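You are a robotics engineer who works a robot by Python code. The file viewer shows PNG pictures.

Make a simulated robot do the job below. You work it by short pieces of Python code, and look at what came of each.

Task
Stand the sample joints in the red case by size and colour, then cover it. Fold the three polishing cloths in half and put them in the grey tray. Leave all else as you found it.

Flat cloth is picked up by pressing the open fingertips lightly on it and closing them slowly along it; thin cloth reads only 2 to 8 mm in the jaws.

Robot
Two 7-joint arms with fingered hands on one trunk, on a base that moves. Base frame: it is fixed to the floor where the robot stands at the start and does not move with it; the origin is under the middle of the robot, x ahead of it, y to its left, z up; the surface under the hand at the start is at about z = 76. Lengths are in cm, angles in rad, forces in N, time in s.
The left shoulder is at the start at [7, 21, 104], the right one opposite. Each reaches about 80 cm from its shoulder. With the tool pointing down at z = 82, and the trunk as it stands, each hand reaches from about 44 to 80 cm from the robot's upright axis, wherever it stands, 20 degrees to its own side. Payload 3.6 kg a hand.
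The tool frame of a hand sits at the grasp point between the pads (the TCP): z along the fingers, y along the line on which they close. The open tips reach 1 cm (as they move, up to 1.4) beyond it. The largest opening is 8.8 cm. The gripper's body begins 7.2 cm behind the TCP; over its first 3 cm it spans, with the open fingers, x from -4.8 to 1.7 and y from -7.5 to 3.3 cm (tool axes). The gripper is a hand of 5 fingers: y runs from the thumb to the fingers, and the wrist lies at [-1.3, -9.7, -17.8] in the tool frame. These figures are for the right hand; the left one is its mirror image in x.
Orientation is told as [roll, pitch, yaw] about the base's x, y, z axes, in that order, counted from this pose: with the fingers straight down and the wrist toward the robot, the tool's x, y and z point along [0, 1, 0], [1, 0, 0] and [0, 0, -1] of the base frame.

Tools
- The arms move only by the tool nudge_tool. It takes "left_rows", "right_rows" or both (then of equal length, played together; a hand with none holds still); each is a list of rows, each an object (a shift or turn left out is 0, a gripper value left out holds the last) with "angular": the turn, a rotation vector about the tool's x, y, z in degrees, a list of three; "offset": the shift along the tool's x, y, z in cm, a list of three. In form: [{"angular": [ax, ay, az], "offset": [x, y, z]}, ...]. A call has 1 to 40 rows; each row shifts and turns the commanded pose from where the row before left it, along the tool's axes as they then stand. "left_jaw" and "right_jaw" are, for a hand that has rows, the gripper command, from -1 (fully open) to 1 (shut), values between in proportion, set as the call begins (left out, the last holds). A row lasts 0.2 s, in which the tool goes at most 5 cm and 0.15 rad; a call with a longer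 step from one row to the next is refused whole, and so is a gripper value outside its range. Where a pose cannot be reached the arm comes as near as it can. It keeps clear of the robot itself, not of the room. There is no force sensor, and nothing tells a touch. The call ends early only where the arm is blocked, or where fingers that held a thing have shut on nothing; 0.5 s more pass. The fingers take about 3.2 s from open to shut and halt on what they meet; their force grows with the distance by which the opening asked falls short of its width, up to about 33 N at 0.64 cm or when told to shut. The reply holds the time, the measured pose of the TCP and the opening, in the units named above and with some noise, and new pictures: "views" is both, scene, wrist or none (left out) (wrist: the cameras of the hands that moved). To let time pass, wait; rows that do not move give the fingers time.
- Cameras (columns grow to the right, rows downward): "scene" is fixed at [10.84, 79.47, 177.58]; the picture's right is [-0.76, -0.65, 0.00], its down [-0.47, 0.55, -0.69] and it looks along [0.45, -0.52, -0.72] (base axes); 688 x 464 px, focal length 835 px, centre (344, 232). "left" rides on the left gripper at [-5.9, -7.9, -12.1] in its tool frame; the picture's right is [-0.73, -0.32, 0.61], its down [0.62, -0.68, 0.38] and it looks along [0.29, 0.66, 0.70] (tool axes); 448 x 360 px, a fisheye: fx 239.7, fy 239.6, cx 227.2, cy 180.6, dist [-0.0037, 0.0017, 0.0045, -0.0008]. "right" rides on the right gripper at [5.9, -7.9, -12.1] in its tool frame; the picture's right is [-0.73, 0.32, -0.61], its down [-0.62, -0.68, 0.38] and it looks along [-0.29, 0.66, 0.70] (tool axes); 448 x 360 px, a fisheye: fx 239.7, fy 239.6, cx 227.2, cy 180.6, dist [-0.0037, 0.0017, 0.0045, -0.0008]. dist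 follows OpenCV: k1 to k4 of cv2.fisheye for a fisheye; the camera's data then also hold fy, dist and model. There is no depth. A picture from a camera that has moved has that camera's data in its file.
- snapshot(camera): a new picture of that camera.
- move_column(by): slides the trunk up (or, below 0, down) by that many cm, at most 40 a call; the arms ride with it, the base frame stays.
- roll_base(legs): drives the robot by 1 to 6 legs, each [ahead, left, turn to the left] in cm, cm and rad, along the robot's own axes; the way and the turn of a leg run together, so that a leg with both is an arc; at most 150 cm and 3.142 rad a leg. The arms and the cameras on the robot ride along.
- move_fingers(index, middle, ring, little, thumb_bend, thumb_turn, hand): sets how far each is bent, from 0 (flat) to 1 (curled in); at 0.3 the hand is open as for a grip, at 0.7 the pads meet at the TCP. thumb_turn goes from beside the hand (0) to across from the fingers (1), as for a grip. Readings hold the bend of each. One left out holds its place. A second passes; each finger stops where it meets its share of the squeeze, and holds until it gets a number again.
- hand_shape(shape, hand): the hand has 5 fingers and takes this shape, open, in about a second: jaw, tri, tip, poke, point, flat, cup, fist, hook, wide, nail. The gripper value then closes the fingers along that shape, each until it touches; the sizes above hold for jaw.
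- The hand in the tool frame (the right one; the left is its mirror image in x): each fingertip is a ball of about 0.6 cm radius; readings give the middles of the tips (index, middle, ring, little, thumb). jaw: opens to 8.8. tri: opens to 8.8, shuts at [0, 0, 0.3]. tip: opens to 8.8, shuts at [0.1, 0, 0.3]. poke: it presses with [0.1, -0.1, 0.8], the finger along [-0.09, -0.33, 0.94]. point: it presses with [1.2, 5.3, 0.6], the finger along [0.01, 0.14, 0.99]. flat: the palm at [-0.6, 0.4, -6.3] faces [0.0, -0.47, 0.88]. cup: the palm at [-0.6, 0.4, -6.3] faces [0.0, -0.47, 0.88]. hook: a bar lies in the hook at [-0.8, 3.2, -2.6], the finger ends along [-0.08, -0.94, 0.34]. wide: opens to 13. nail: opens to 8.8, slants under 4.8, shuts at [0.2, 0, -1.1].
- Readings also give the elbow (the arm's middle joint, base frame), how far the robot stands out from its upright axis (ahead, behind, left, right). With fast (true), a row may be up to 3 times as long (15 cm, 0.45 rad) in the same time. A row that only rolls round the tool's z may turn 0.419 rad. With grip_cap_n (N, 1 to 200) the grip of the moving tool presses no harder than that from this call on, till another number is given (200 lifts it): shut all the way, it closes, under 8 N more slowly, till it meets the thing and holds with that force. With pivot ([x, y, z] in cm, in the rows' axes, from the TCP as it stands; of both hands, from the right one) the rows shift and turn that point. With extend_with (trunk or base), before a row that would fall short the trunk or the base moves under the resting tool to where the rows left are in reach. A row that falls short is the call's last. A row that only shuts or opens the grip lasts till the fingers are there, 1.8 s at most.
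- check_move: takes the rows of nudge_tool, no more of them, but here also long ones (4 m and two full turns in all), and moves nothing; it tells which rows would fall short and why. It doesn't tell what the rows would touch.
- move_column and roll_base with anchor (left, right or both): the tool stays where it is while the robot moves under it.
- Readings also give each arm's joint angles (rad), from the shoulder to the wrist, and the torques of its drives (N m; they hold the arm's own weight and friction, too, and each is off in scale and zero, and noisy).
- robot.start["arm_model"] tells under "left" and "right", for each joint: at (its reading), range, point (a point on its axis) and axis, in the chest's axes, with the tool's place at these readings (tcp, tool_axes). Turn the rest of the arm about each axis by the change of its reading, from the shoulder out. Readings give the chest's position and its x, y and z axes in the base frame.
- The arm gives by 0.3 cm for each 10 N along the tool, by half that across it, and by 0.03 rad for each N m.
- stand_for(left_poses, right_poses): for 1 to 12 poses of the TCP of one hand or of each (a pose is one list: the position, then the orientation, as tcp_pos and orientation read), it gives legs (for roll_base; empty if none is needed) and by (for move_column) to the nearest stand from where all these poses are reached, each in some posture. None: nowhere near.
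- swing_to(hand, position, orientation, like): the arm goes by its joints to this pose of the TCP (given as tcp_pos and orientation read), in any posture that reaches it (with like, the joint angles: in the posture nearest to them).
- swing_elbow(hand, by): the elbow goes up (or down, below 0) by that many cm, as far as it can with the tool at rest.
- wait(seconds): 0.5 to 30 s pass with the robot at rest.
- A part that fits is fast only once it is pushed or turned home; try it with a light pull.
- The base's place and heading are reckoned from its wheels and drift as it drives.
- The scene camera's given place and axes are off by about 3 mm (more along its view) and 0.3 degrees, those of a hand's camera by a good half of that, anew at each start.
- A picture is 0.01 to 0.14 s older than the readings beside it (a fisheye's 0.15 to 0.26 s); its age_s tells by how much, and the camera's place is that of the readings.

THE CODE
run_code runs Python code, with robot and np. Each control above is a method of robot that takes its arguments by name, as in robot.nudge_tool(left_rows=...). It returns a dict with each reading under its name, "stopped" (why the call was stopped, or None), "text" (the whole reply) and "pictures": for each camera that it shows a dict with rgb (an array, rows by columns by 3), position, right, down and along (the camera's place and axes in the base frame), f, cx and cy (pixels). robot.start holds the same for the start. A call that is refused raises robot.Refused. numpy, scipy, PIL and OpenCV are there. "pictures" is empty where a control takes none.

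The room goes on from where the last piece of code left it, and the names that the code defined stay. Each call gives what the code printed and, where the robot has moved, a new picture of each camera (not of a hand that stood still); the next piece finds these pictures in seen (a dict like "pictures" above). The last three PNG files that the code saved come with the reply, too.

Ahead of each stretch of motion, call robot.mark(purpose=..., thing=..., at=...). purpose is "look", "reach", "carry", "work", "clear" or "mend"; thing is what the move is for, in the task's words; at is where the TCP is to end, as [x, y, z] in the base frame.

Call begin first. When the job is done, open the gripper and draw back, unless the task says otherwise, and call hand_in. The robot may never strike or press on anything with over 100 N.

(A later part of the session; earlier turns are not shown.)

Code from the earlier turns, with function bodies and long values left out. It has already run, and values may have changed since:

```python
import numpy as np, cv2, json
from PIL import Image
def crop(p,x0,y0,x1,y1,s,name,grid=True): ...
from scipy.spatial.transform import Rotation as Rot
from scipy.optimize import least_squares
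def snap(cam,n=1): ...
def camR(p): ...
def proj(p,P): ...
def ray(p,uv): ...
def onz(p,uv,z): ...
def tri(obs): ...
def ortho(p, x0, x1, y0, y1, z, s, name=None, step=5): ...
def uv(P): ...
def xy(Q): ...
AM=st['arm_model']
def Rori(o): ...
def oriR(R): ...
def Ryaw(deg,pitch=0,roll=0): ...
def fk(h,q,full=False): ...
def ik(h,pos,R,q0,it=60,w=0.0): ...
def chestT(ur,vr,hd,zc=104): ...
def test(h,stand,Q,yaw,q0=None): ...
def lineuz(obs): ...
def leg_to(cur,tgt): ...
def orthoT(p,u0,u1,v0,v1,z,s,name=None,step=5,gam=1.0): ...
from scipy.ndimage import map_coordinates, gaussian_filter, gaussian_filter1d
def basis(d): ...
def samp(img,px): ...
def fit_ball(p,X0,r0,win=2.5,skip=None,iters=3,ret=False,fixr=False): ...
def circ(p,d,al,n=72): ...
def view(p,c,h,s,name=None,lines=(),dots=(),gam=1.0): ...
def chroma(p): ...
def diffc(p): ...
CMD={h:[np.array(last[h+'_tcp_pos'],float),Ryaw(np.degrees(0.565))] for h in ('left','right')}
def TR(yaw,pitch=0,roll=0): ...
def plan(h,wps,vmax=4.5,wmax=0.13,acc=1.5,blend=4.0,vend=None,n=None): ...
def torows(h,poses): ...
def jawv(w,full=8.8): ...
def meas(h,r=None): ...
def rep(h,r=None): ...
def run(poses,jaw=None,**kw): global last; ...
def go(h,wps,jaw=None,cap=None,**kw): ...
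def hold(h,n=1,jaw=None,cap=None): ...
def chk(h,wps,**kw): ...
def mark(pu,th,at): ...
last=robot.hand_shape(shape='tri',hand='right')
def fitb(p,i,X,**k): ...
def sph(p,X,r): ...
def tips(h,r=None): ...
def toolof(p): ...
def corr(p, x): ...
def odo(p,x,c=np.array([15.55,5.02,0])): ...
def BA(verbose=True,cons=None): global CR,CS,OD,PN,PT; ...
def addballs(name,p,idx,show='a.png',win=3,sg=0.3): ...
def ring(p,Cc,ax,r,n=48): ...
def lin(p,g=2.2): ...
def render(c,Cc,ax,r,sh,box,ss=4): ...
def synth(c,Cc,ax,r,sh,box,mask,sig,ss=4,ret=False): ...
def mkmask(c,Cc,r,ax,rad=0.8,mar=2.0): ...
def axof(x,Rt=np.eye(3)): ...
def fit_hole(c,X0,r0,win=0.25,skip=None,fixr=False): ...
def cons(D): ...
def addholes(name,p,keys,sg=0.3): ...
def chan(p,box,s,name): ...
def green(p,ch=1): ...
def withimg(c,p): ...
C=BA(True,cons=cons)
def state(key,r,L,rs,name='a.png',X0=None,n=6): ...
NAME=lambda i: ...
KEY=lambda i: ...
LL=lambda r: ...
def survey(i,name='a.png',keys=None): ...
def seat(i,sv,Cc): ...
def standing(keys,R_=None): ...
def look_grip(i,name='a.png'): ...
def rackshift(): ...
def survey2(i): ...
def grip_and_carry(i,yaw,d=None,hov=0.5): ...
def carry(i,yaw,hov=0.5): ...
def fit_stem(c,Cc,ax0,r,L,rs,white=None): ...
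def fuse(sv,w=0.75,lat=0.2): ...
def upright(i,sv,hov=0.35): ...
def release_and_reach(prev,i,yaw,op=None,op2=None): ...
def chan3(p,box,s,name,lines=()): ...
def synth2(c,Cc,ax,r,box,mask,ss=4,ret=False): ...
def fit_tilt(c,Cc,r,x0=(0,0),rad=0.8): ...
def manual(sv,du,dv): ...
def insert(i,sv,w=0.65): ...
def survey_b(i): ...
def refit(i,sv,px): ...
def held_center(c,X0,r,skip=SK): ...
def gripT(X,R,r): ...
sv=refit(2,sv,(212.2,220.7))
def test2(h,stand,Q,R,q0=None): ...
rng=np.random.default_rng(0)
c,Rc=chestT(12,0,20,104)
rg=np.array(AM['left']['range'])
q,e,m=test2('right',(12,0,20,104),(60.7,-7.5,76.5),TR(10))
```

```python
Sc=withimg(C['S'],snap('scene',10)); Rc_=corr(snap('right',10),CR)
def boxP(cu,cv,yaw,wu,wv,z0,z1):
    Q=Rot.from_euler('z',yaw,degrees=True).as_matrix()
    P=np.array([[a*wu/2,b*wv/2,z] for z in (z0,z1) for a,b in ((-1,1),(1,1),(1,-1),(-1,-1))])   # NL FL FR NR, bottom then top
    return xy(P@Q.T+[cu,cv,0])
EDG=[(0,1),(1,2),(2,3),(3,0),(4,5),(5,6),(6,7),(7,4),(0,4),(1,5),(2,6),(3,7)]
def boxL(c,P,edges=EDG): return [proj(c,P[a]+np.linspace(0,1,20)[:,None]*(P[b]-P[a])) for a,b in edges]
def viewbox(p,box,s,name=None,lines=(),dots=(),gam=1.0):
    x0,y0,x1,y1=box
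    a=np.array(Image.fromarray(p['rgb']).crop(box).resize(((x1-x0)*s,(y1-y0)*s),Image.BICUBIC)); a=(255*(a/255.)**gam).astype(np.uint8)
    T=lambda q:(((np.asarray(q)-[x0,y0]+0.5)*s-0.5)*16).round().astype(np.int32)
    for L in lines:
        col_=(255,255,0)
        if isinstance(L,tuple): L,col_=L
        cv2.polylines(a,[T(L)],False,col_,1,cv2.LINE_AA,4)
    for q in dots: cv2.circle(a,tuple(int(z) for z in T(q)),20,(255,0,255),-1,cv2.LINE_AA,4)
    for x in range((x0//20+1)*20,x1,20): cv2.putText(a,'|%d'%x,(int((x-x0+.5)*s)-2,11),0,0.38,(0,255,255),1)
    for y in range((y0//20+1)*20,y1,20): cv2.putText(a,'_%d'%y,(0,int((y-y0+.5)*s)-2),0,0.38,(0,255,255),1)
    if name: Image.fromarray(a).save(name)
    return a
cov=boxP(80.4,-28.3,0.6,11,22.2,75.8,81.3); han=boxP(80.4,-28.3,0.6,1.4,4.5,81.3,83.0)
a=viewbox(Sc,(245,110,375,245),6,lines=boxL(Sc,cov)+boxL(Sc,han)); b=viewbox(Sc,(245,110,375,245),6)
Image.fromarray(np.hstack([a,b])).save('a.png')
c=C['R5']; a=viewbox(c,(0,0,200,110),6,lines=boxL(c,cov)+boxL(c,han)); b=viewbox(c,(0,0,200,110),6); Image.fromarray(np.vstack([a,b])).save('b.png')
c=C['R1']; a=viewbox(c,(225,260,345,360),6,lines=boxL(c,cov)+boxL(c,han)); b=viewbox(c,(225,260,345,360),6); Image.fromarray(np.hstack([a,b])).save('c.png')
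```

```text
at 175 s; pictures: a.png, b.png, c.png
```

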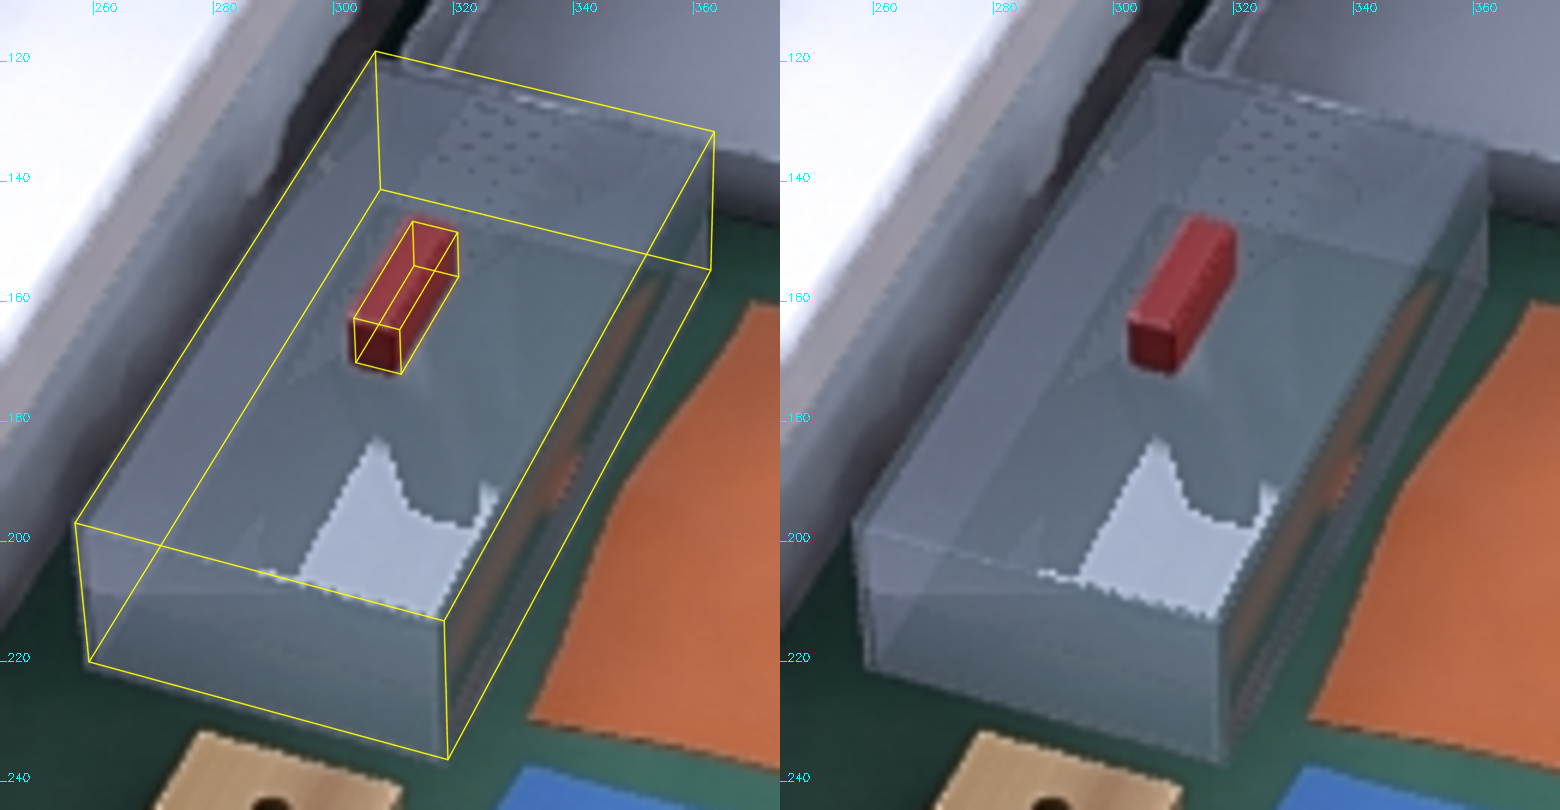

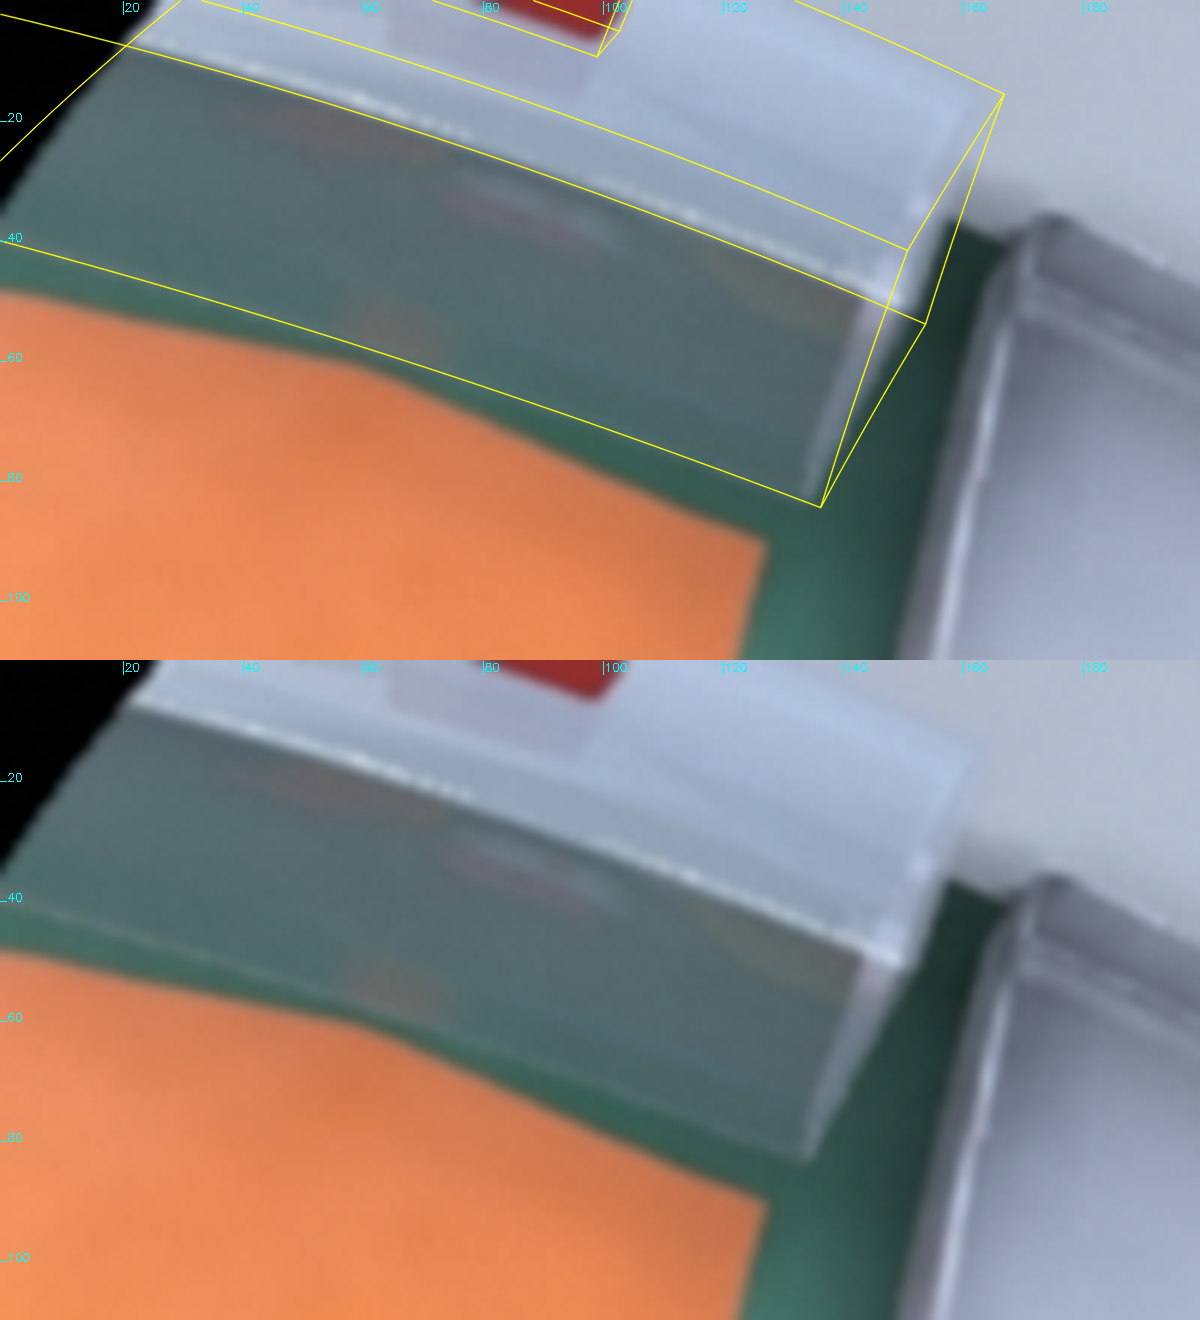

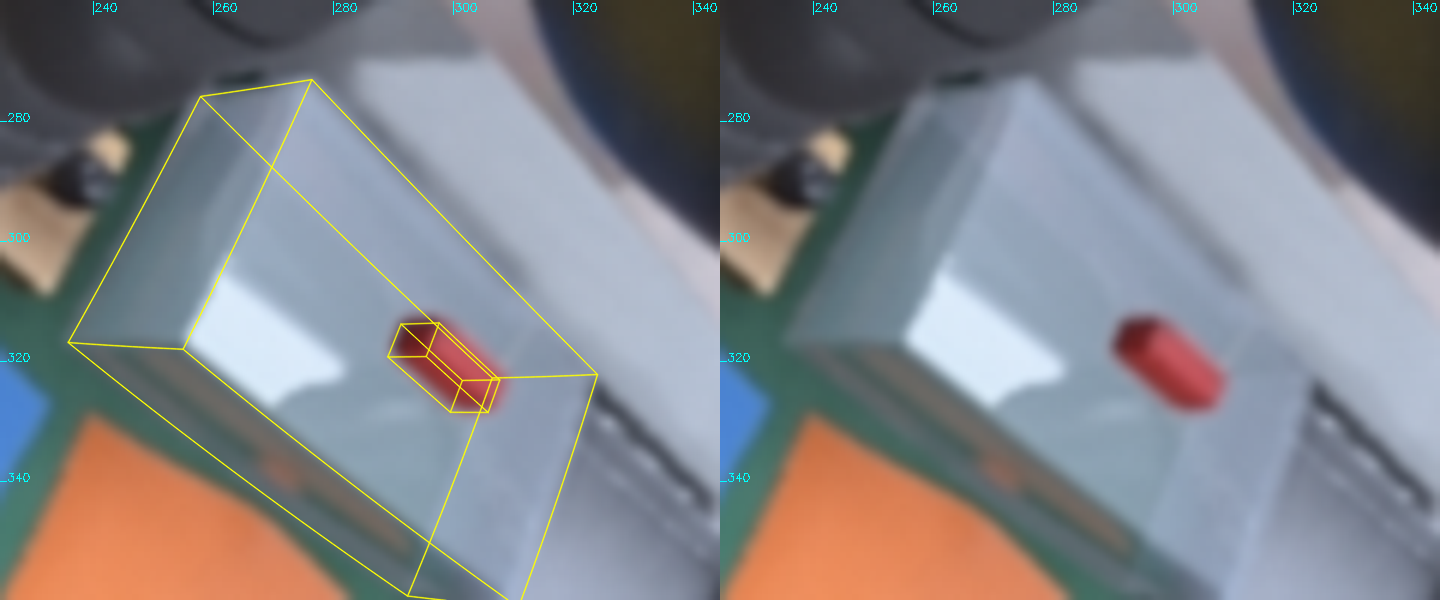

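```python
def edgefit(model,x0,views,sig,win=(3,2,1.5),mask=None,show=True):
    # views: (camera, [(a,b,t0,t1)...]); model(x) gives the points
    x=np.array(x0,float); x0=np.array(x0,float); sig=np.array(sig,float)
    for w_ in win:
        P=model(x); ob=[]
        for c,eds in views:
            img=255*(c['rgb']/255.)**1.5; H_,W_=img.shape[:2]; o=[]
            for e in eds:
                a,b=e[:2]; t0,t1=e[2:4] if len(e)>2 else (0.08,0.92)
                n_=max(4,int(np.linalg.norm(proj(c,P[a])-proj(c,P[b]))*(t1-t0)/3)); tt=np.linspace(t0,t1,n_)
                Q=P[a]+tt[:,None]*(P[b]-P[a]); px=proj(c,Q); dd=proj(c,Q+0.01*(P[b]-P[a]))-px; dd/=np.linalg.norm(dd,axis=1,keepdims=True); nn=np.stack([-dd[:,1],dd[:,0]],-1)
                t=np.arange(-w_-1,w_+1.01,0.1); v=sum(samp(img,px[:,None,:]+k*dd[:,None,:]+nn[:,None,:]*t[None,:,None]) for k in (-1,0,1))/3
                g=np.linalg.norm(gaussian_filter1d(v,5,axis=1,order=1,mode='nearest'),axis=-1)[:,10:-10]; j=g.argmax(1)
                ok=(j>0)&(j<g.shape[1]-1)&(px[:,0]>4)&(px[:,0]<W_-5)&(px[:,1]>4)&(px[:,1]<H_-5)&(g.max(1)>0.15)
                o.append((a,b,tt[ok],(px+nn*t[j+10][:,None])[ok],nn[ok]))
            ob.append(o)
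        def res(x,parts=False):
            P=model(x); r=[[((proj(c,P[a]+tt[:,None]*(P[b]-P[a]))-E)*nn).sum(1) for a,b,tt,E,nn in o] for (c,_),o in zip(views,ob)]
            if parts: return r
            return np.r_[np.concatenate([np.concatenate(q) for q in r]),(x-x0)/sig*0.5]
        s=least_squares(res,x,loss='cauchy',f_scale=0.5); x=s.x
    if show:
        for (c,eds),rr in zip(views,res(x,True)): print('  ',[(e[:2],len(q),round(float(np.median(q)),2) if len(q) else None) for e,q in zip(eds,rr)])
    return x,[np.vstack([z[3] for z in o]) for o in ob]
def covmodel(x): return np.vstack([boxP(*x[:7]),boxP(x[0],x[1],x[2],x[7],x[8],x[6],x[9])])
vS=[(0,1),(3,0),(5,6),(6,7,0.05,0.2),(4,7),(1,5),(3,7),(13,14),(14,15),(8,11),(8,9),(9,13),(11,15)]
xc,E=edgefit(covmodel,[80.5,-28.15,0.6,11,22.1,75.7,81.3,1.5,4.8,83.0],[(Sc,vS),(C['R5'],[(0,3,0.2,0.95),(3,7),(6,7)]),(C['R1'],[(0,1,0.05,0.7),(4,5),(0,3,0.05,0.6),(0,4),(8,11),(13,14)]),(Rc_,[(0,3,0.3,0.95),(3,7)])],[.5,.5,1,.3,.3,.3,.3,.2,.4,.3])
print(xc)
P=covmodel(xc); viewbox(Sc,(245,110,375,245),6,'a.png',lines=boxL(Sc,P[:8])+boxL(Sc,P[8:]),dots=E[0])
p0,R0_=CMD['right']; p0=p0.copy(); mark('clear',NAME(2),p0+[0,0,5])
run({'right':[(p0+[0,0,0.2],R0_)]*4},jaw=jawv(3.0))
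HT=xy([xc[0]-0.1,xc[1],xc[9]+3.0]); mark('reach','cover of the red case',HT-[0,0,3.4])
go('right',[(p0+[0,0,6.5],R0_,3.0),(HT+[0,0,1.0],TR(xc[2]),3.0),(HT,None)],acc=1.3,vend=1.0)
Rh=snap('right',8); Sh=withimg(C['S'],snap('scene',8))
c=corr(Rh,CR); viewbox(c,(0,0,448,360),3,'b.png',lines=boxL(c,P[:8])+boxL(c,P[8:]))
view(Sh,(482,122),50,8,'c.png',gam=0.8)
```

```text
[((0, 1), 17, -0.08), ((3, 0), 25, 0.19), ((5, 6), 26, -0.06), ((6, 7), 3, -0.28), ((4, 7), 21, 0.25), ((1, 5), 6, -0.19), ((3, 7), 6, 0.27), ((13, 14), 5, -0.09), ((14, 15), 4, 0.02), ((8, 11), 5, 0.21), ((8, 9), 4, -0.35), ((9, 13), 4, 0.47), ((11, 15), 4, -0.08)]
   [((0, 3), 35, -0.2), ((3, 7), 9, 0.21), ((6, 7), 11, -0.37)]
   [((0, 1), 10, 0.02), ((4, 5), 13, 0.15), ((0, 3), 7, 0.12), ((0, 4), 5, 0.34), ((8, 11), 4, 0.57), ((13, 14), 4, 0.1)]
   [((0, 3), 32, 0.17), ((3, 7), 12, -0.55)]
[ 80.37 -28.02   0.67  11.09  22.13  75.78  81.43   1.35   4.67  83.44]
right t 176.5 stop None uv [ 58.38 -45.53  79.46] err [-0.32 -0.07  0.18] rot err [0.12 0.1  0.02] w 3.22 chest z 103.95
   tips [[0.69, 2.36, 0.36], [-0.71, 2.03, 0.33], [-2.07, -0.41, -4.88], [-3.07, -0.59, -5.39], [0.05, -2.24, 0.24]] q [1.585, 2.096, -1.82, 2.215, -2.26, 0.97, -2.14] tau [-1.6, -1.72, 6.37, -0.65, -0.23, -0.25, 0.01]
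right t 179.5 stop None uv [ 79.75 -28.18  86.58] err [-0.52 -0.16  0.14] rot err [-0.05 -0.2  -0.5 ] w 2.8 chest z 104.01
   tips [[0.73, 2.08, 0.45], [-0.84, 1.54, 0.32], [-2.07, -0.59, -4.6], [-3.11, -0.69, -5.17], [-0.02, -2.23, 0.19]] q [1.576, 1.279, -1.567, 1.724, -2.0, 1.08, -2.377] tau [8.79, -3.76, 9.59, -1.59, -1.5, -2.7, 0.04]
at 179 s; pictures: scene, right, a.png, b.png, c.png
```

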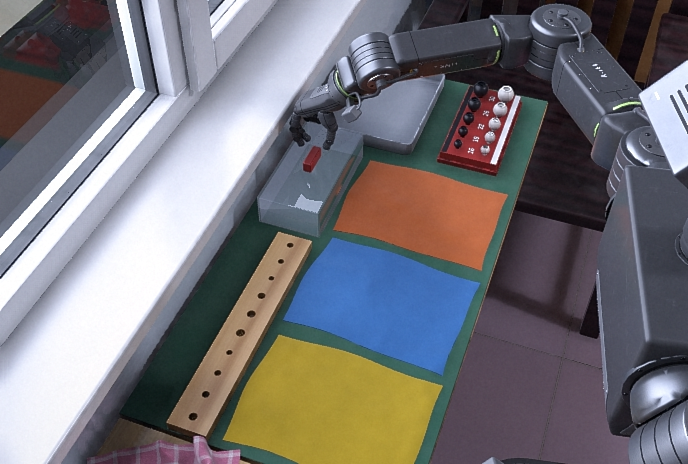

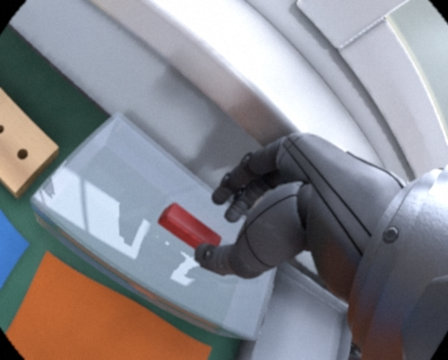

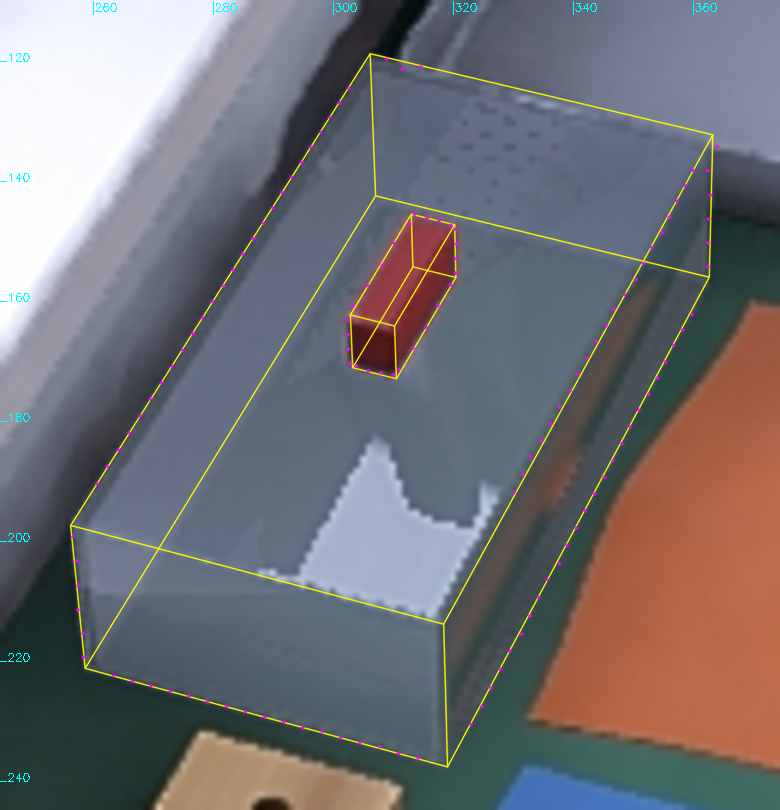

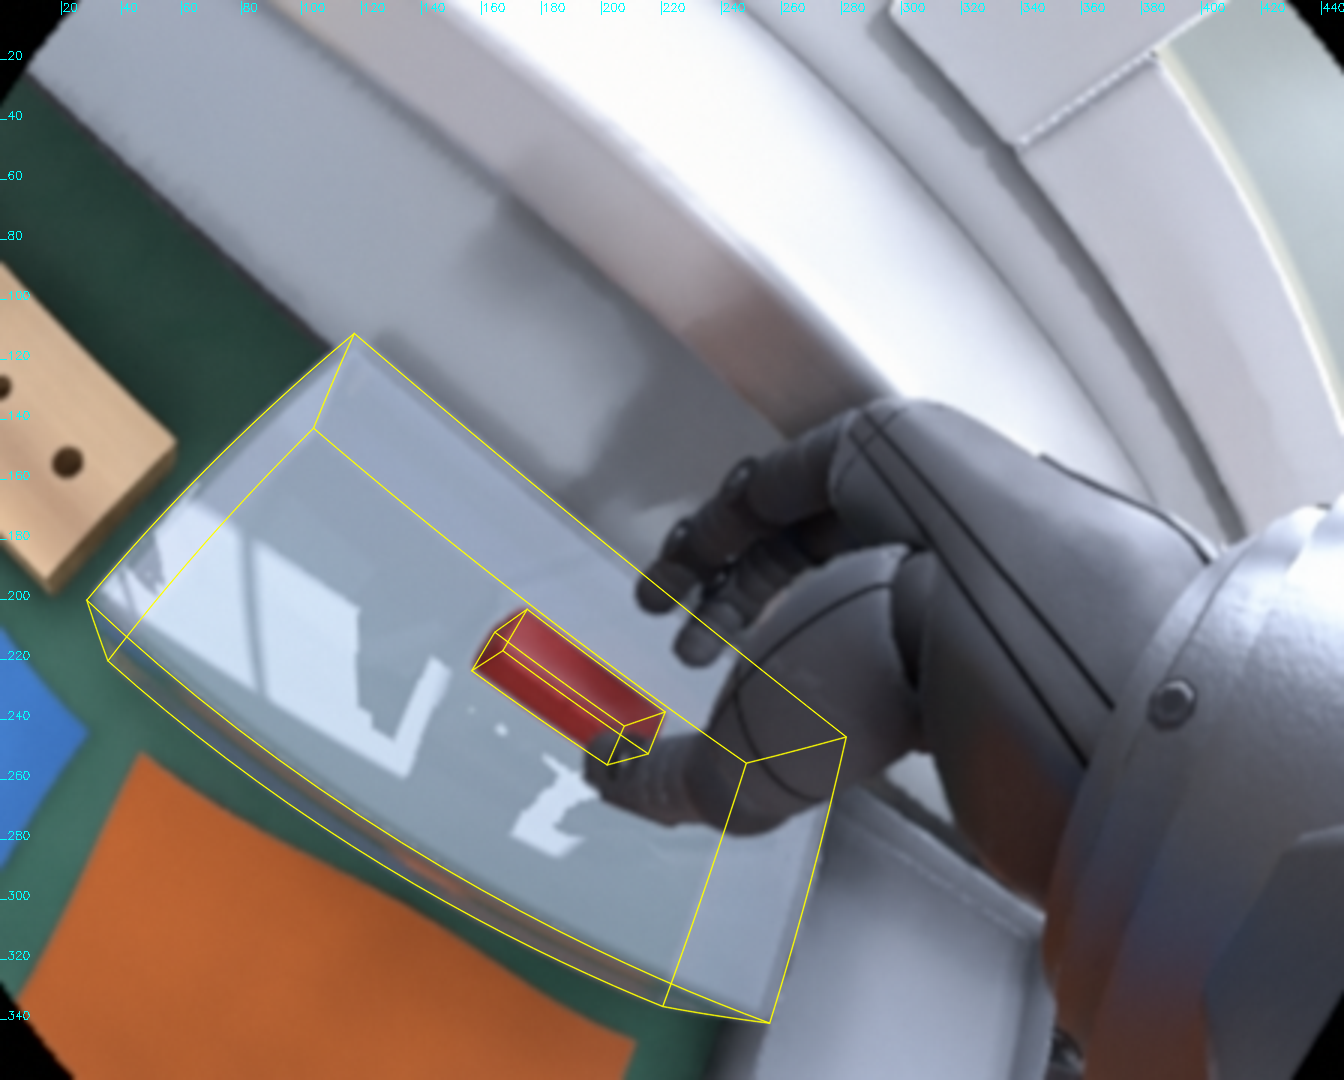

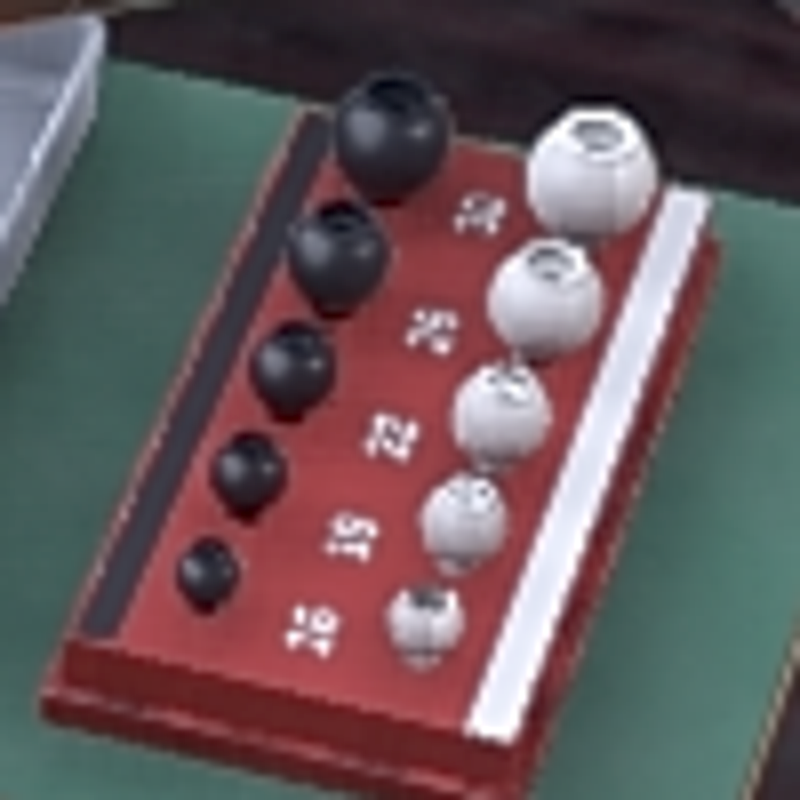

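```python
c=corr(Rh,CR)
def uzline(p,px):
    o=uv(p['position']); d=uv(ray(p,px)); return o,d
for nm,p,pxs in (('Rh top',c,[(153,10),(205,60),(285,127)]),('Rh low',c,[(100,8),(170,66),(255,140)]),('S',C['S'],[(240,155),(60,357),(326,40)]),('S low',C['S'],[(240,168),(326,50)])):
    for px in pxs:
        o,d=uzline(p,px); print(nm,px,[(z,np.round((o+d*(z-o[2])/d[2])[:2],1).tolist()) for z in (86,88,90,92,94)])
a=viewbox(Sh,(230,40,400,190),6,'a.png',gam=1.3)
print(tips('right'),uv(tips('right')))
```

```text
Rh top (153, 10) [(86, [96.4, -10.4]), (88, [92.5, -12.3]), (90, [88.6, -14.2]), (92, [84.7, -16.1]), (94, [80.8, -18.0])]
Rh top (205, 60) [(86, [95.0, -19.4]), (88, [91.3, -19.9]), (90, [87.6, -20.3]), (92, [84.0, -20.8]), (94, [80.3, -21.3])]
Rh top (285, 127) [(86, [96.8, -31.5]), (88, [92.9, -30.0]), (90, [88.9, -28.6]), (92, [84.9, -27.1]), (94, [80.9, -25.7])]
Rh low (100, 8) [(86, [90.1, -7.9]), (88, [87.2, -10.2]), (90, [84.3, -12.5]), (92, [81.4, -14.8]), (94, [78.5, -17.1])]
Rh low (170, 66) [(86, [89.9, -17.9]), (88, [87.0, -18.6]), (90, [84.1, -19.3]), (92, [81.3, -20.0]), (94, [78.4, -20.7])]
Rh low (255, 140) [(86, [90.3, -28.4]), (88, [87.3, -27.5]), (90, [84.4, -26.5]), (92, [81.5, -25.5]), (94, [78.5, -24.6])]
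S (240, 155) [(86, [90.3, -20.9]), (88, [89.1, -18.9]), (90, [87.9, -16.9]), (92, [86.8, -14.9]), (94, [85.6, -12.9])]
S (60, 357) [(86, [94.8, 24.4]), (88, [93.6, 25.5]), (90, [92.3, 26.5]), (92, [91.0, 27.5]), (94, [89.8, 28.5])]
S (326, 40) [(86, [89.5, -57.6]), (88, [88.3, -54.8]), (90, [87.2, -52.0]), (92, [86.0, -49.1]), (94, [84.9, -46.3])]
S low (240, 168) [(86, [88.9, -18.0]), (88, [87.7, -16.0]), (90, [86.6, -14.1]), (92, [85.5, -12.1]), (94, [84.3, -10.2])]
S low (326, 50) [(86, [88.2, -54.4]), (88, [87.1, -51.7]), (90, [86.0, -48.9]), (92, [84.9, -46.2]), (94, [83.7, -43.5])]
[[86.28  2.2  86.13]
 [86.32  0.54 86.27]
 [84.72 -1.34 91.18]
 [84.99 -2.35 91.75]
 [82.49  0.01 86.38]] [[ 81.83 -27.44  86.13]
 [ 81.3  -29.01  86.27]
 [ 79.16 -30.24  91.18]
 [ 79.06 -31.28  91.75]
 [ 77.52 -28.2   86.38]]
at 179 s; pictures: a.png
```

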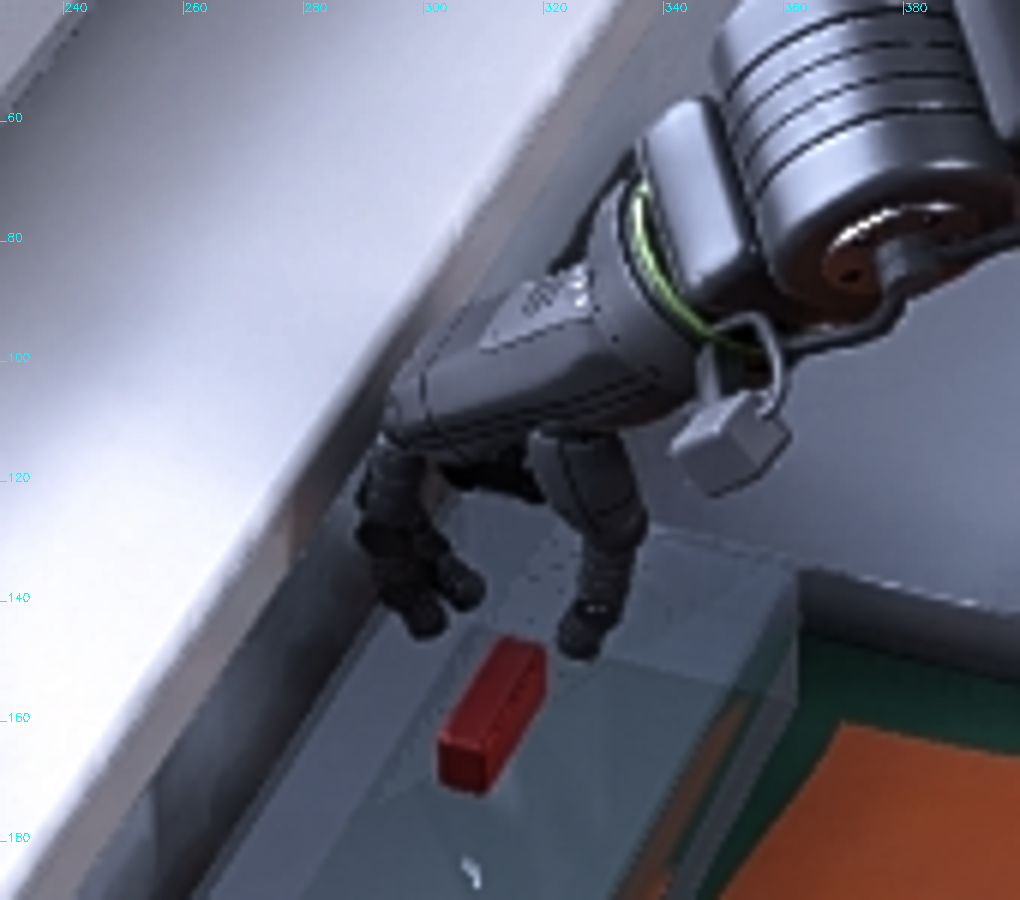

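```python
mark('mend','cover of the red case',xy([80.0,-28.02,85.6]))
Rcv=TR(xc[2],pitch=-17)
go('right',[(xy([79.5,-28.02,86.3]),TR(xc[2],pitch=-6),1.0),(xy([80.1,-27.95,85.3]),Rcv)],acc=1.2)
Rh2=snap('right',8); Sh2=withimg(C['S'],snap('scene',8)); c=corr(Rh2,CR); P=covmodel(xc)
viewbox(c,(0,0,448,360),3,'b.png',lines=boxL(c,P[:8])+boxL(c,P[8:]))
viewbox(Sh2,(230,40,400,190),6,'a.png',gam=1.3)
```

```text
right t 181.3 stop None uv [ 79.89 -28.06  85.39] err [-0.21 -0.11  0.09] rot err [-0.07  0.51 -0.24] w 3.04 chest z 104.01
   tips [[0.73, 2.08, 0.45], [-0.79, 2.11, 0.25], [-2.07, -0.59, -4.6], [-3.11, -0.69, -5.17], [-0.02, -2.23, 0.19]] q [1.463, 1.398, -1.587, 1.923, -2.431, 0.853, -2.053] tau [6.05, 0.41, 6.84, -0.54, -0.35, -0.34, -0.02]
at 181 s; pictures: scene, right, b.png, a.png
```

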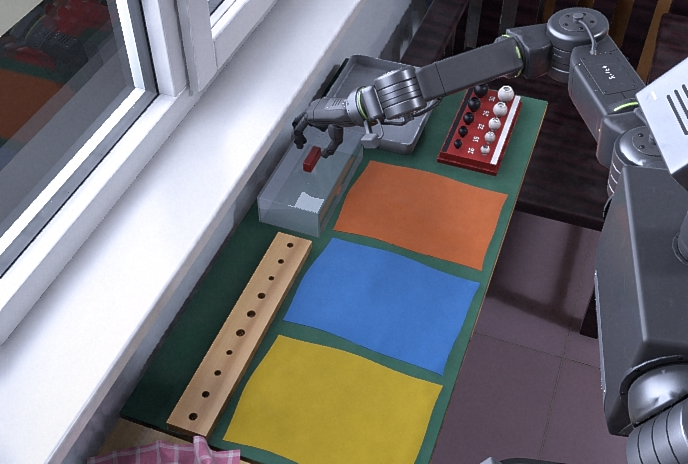

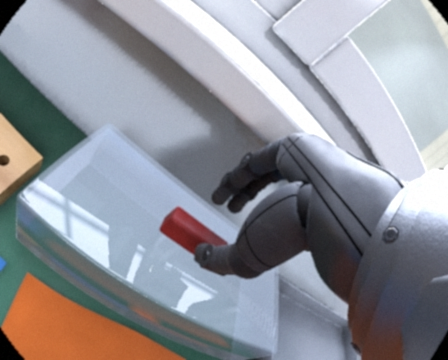

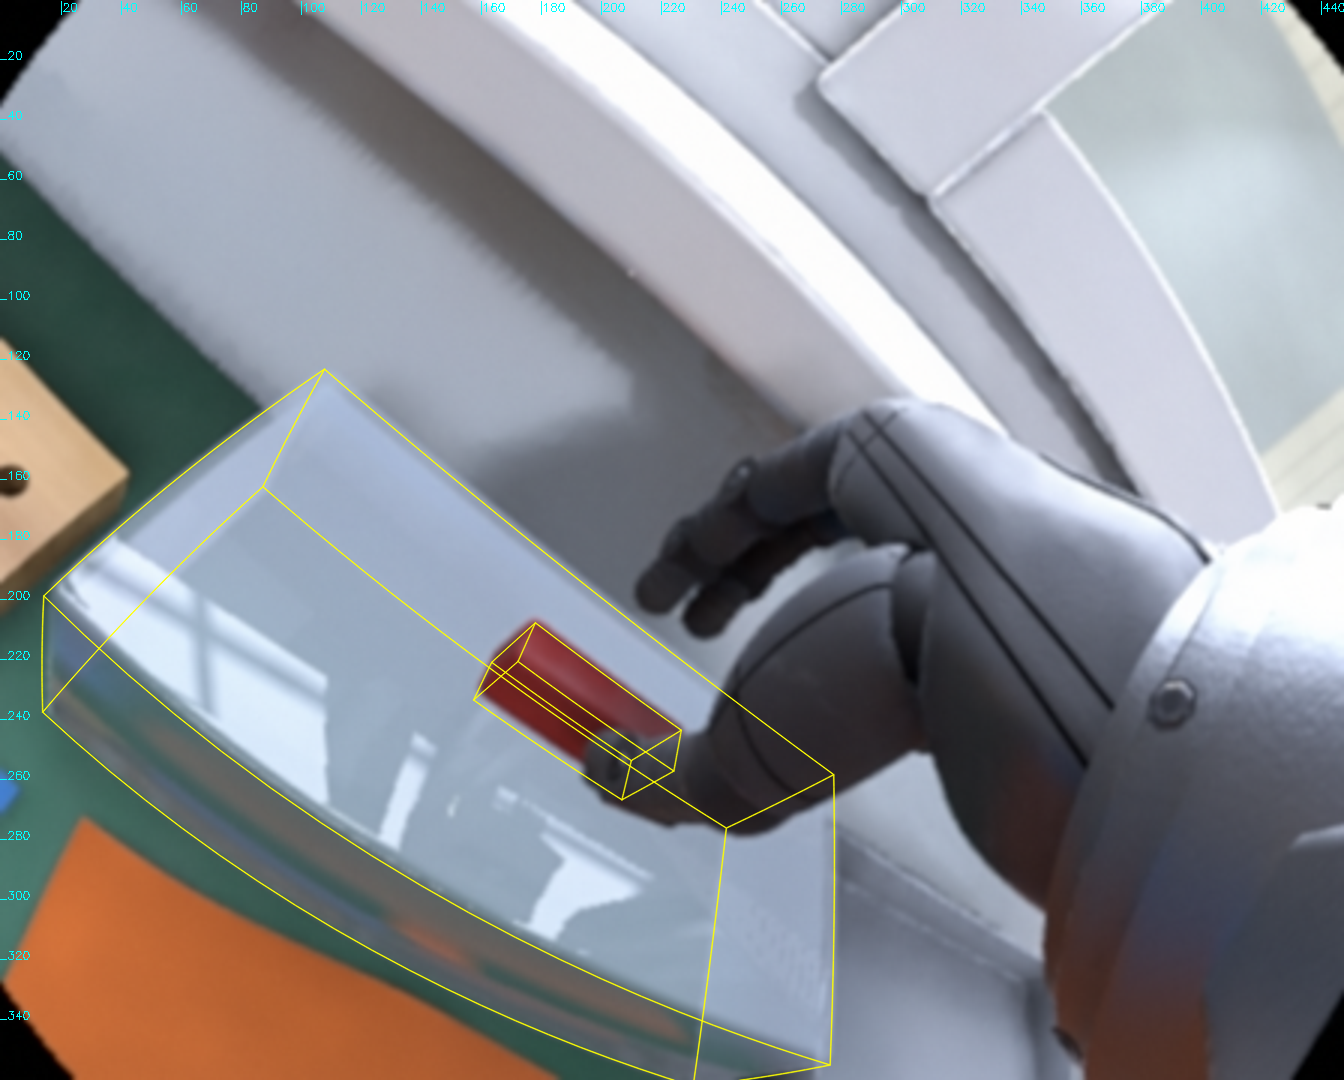

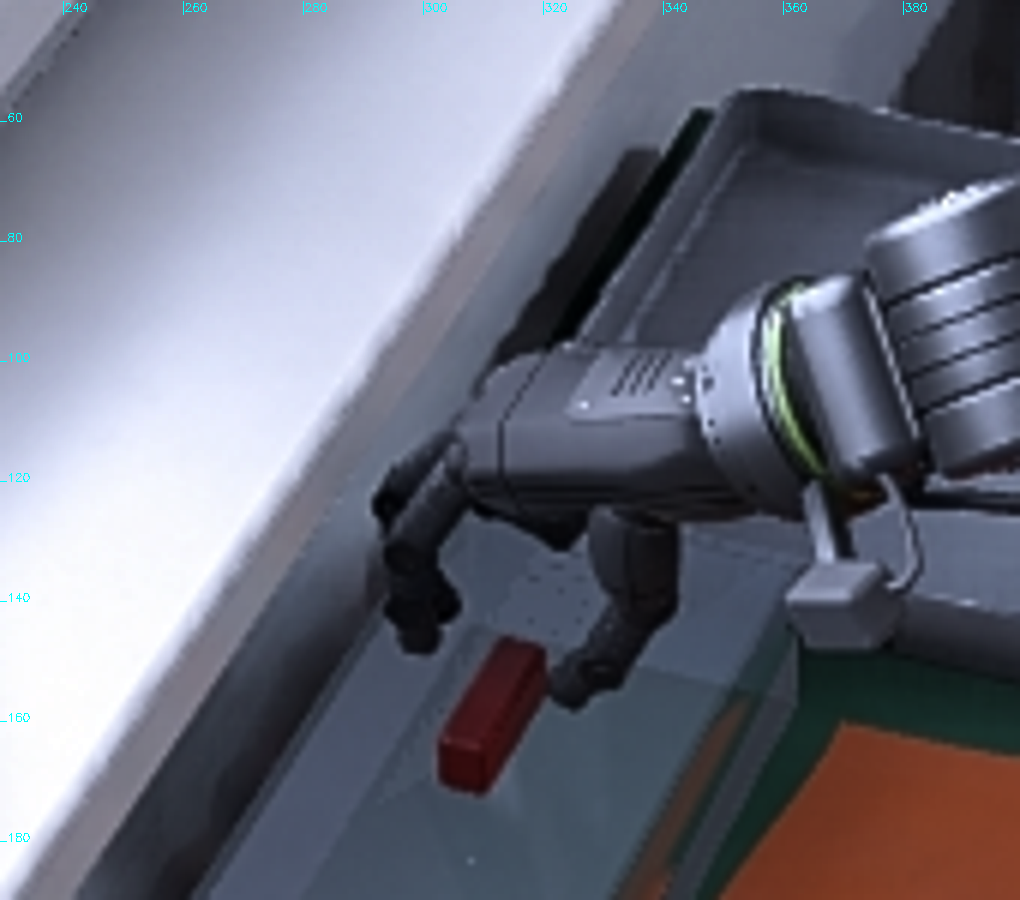

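```python
c1=corr(Rh,CR); c2=corr(Rh2,CR)
def lineuz2(obs,yaw=0.65):
    Q=Rot.from_euler('z',-yaw,degrees=True).as_matrix(); A_=np.zeros((2,2)); b=np.zeros(2)
    for p,px in obs:
        o=(Q@(uv(p['position'])-[0,-28,0]))[[0,2]]; d=(Q@uv(ray(p,px)))[[0,2]]; d/=np.linalg.norm(d); M=np.eye(2)-np.outer(d,d); A_+=M; b+=M@o
    return np.linalg.solve(A_,b)
print('sill top',lineuz2([(c1,(205,60)),(c2,(200,63.5)),(C['S'],(299.5,88.5))]),'low',lineuz2([(c1,(170,66)),(c2,(210,91)),(C['S'],(299.5,100))]))
vh=[(5,6,0.05,0.4),(4,5),(6,7,0.3,0.95),(0,3),(13,14,0.1,0.9),(8,11,0.1,0.6),(8,9),(9,13)]
xc2,E=edgefit(covmodel,xc,[(Sc,vS),(C['R5'],[(0,3,0.2,0.95),(3,7),(6,7)]),(C['R1'],[(0,1,0.05,0.7),(4,5),(0,3,0.05,0.6),(0,4)]),(c1,vh),(c2,vh)],[.5,.5,1,.3,.3,.3,.3,.2,.4,.3])
print(xc2)
```

```text
sill top [85.43 90.94] low [84.6  89.89]
   [((0, 1), 17, 0.1), ((3, 0), 25, 0.1), ((5, 6), 25, -0.1), ((6, 7), 2, -0.59), ((4, 7), 20, 0.12), ((1, 5), 6, 0.09), ((3, 7), 6, 0.4), ((13, 14), 5, -0.4), ((14, 15), 4, -1.02), ((8, 11), 5, -0.1), ((8, 9), 4, -0.28), ((9, 13), 4, 0.45), ((11, 15), 4, 0.15)]
   [((0, 3), 35, -0.11), ((3, 7), 10, -0.51), ((6, 7), 11, -0.02)]
   [((0, 1), 10, 0.15), ((4, 5), 13, 0.68), ((0, 3), 7, 0.11), ((0, 4), 5, 0.41)]
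   [((5, 6), 24, -0.18), ((4, 5), 33, -0.01), ((6, 7), 21, -0.01), ((0, 3), 60, -0.38), ((13, 14), 16, -0.1), ((8, 11), 9, -0.19), ((8, 9), 4, 0.05), ((9, 13), 4, 0.27)]
   [((5, 6), 25, 0.63), ((4, 5), 33, 0.0), ((6, 7), 21, -0.09), ((0, 3), 65, 0.31), ((13, 14), 16, 0.1), ((8, 11), 10, 1.42), ((8, 9), 3, -0.65), ((9, 13), 5, 0.46)]
[ 80.33 -27.98   0.52  11.07  22.02  75.79  81.58   1.29   4.85  83.63]
at 181 s; pictures: none, as the robot has not moved
```

```python
xcv=(xc+xc2)/2; print(xcv)
err=meas('right')[0]-CMD['right'][0]
T=xy([xcv[0]-0.18,xcv[1]-0.05,82.95]); Rcv=TR(xcv[2]+0.25,pitch=-11.5)
mark('reach','cover of the red case',T)
go('right',[(T-err,Rcv)],acc=1.0,vend=0.6)
hold('right',1,jaw=1.0,cap=12)
Rg=snap('right',8); Sg=withimg(C['S'],snap('scene',8)); c=corr(Rg,CR); P=covmodel(xcv)
viewbox(c,(0,0,448,360),3,'b.png',lines=boxL(c,P[:8])+boxL(c,P[8:]))
viewbox(Sg,(245,90,385,245),6,'a.png',lines=boxL(Sg,P[:8]),gam=0.8)
```

```text
[ 80.35 -28.     0.6   11.08  22.08  75.78  81.5    1.32   4.76  83.54]
right t 182.4 stop None uv [ 80.1  -28.02  83.24] err [-0.28 -0.08  0.38] rot err [ 0.07  0.13 -0.14] w 3.04 chest z 104.02
   tips [[0.73, 2.08, 0.45], [-0.82, 2.06, 0.38], [-2.07, -0.59, -4.6], [-3.11, -0.69, -5.17], [0.01, -2.09, 0.21]] q [1.45, 1.353, -1.599, 1.847, -2.328, 0.857, -2.133] tau [5.06, -0.04, 4.44, -1.24, -0.09, -0.02, 0.02]
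right t 184.0 stop None uv [ 80.16 -28.04  83.11] err [-0.22 -0.09  0.25] rot err [-0.03  0.09 -0.05] w 1.05 chest z 104.01
   tips [[0.67, 1.12, 0.37], [-0.66, 1.15, 0.38], [-2.11, -0.61, -4.99], [-3.05, -0.68, -5.45], [0.01, -1.35, 0.14]] q [1.449, 1.353, -1.599, 1.847, -2.33, 0.855, -2.133] tau [5.15, 1.41, 5.21, -0.1, -0.04, -0.12, 0.03]
at 184 s; pictures: scene, right, b.png, a.png
```

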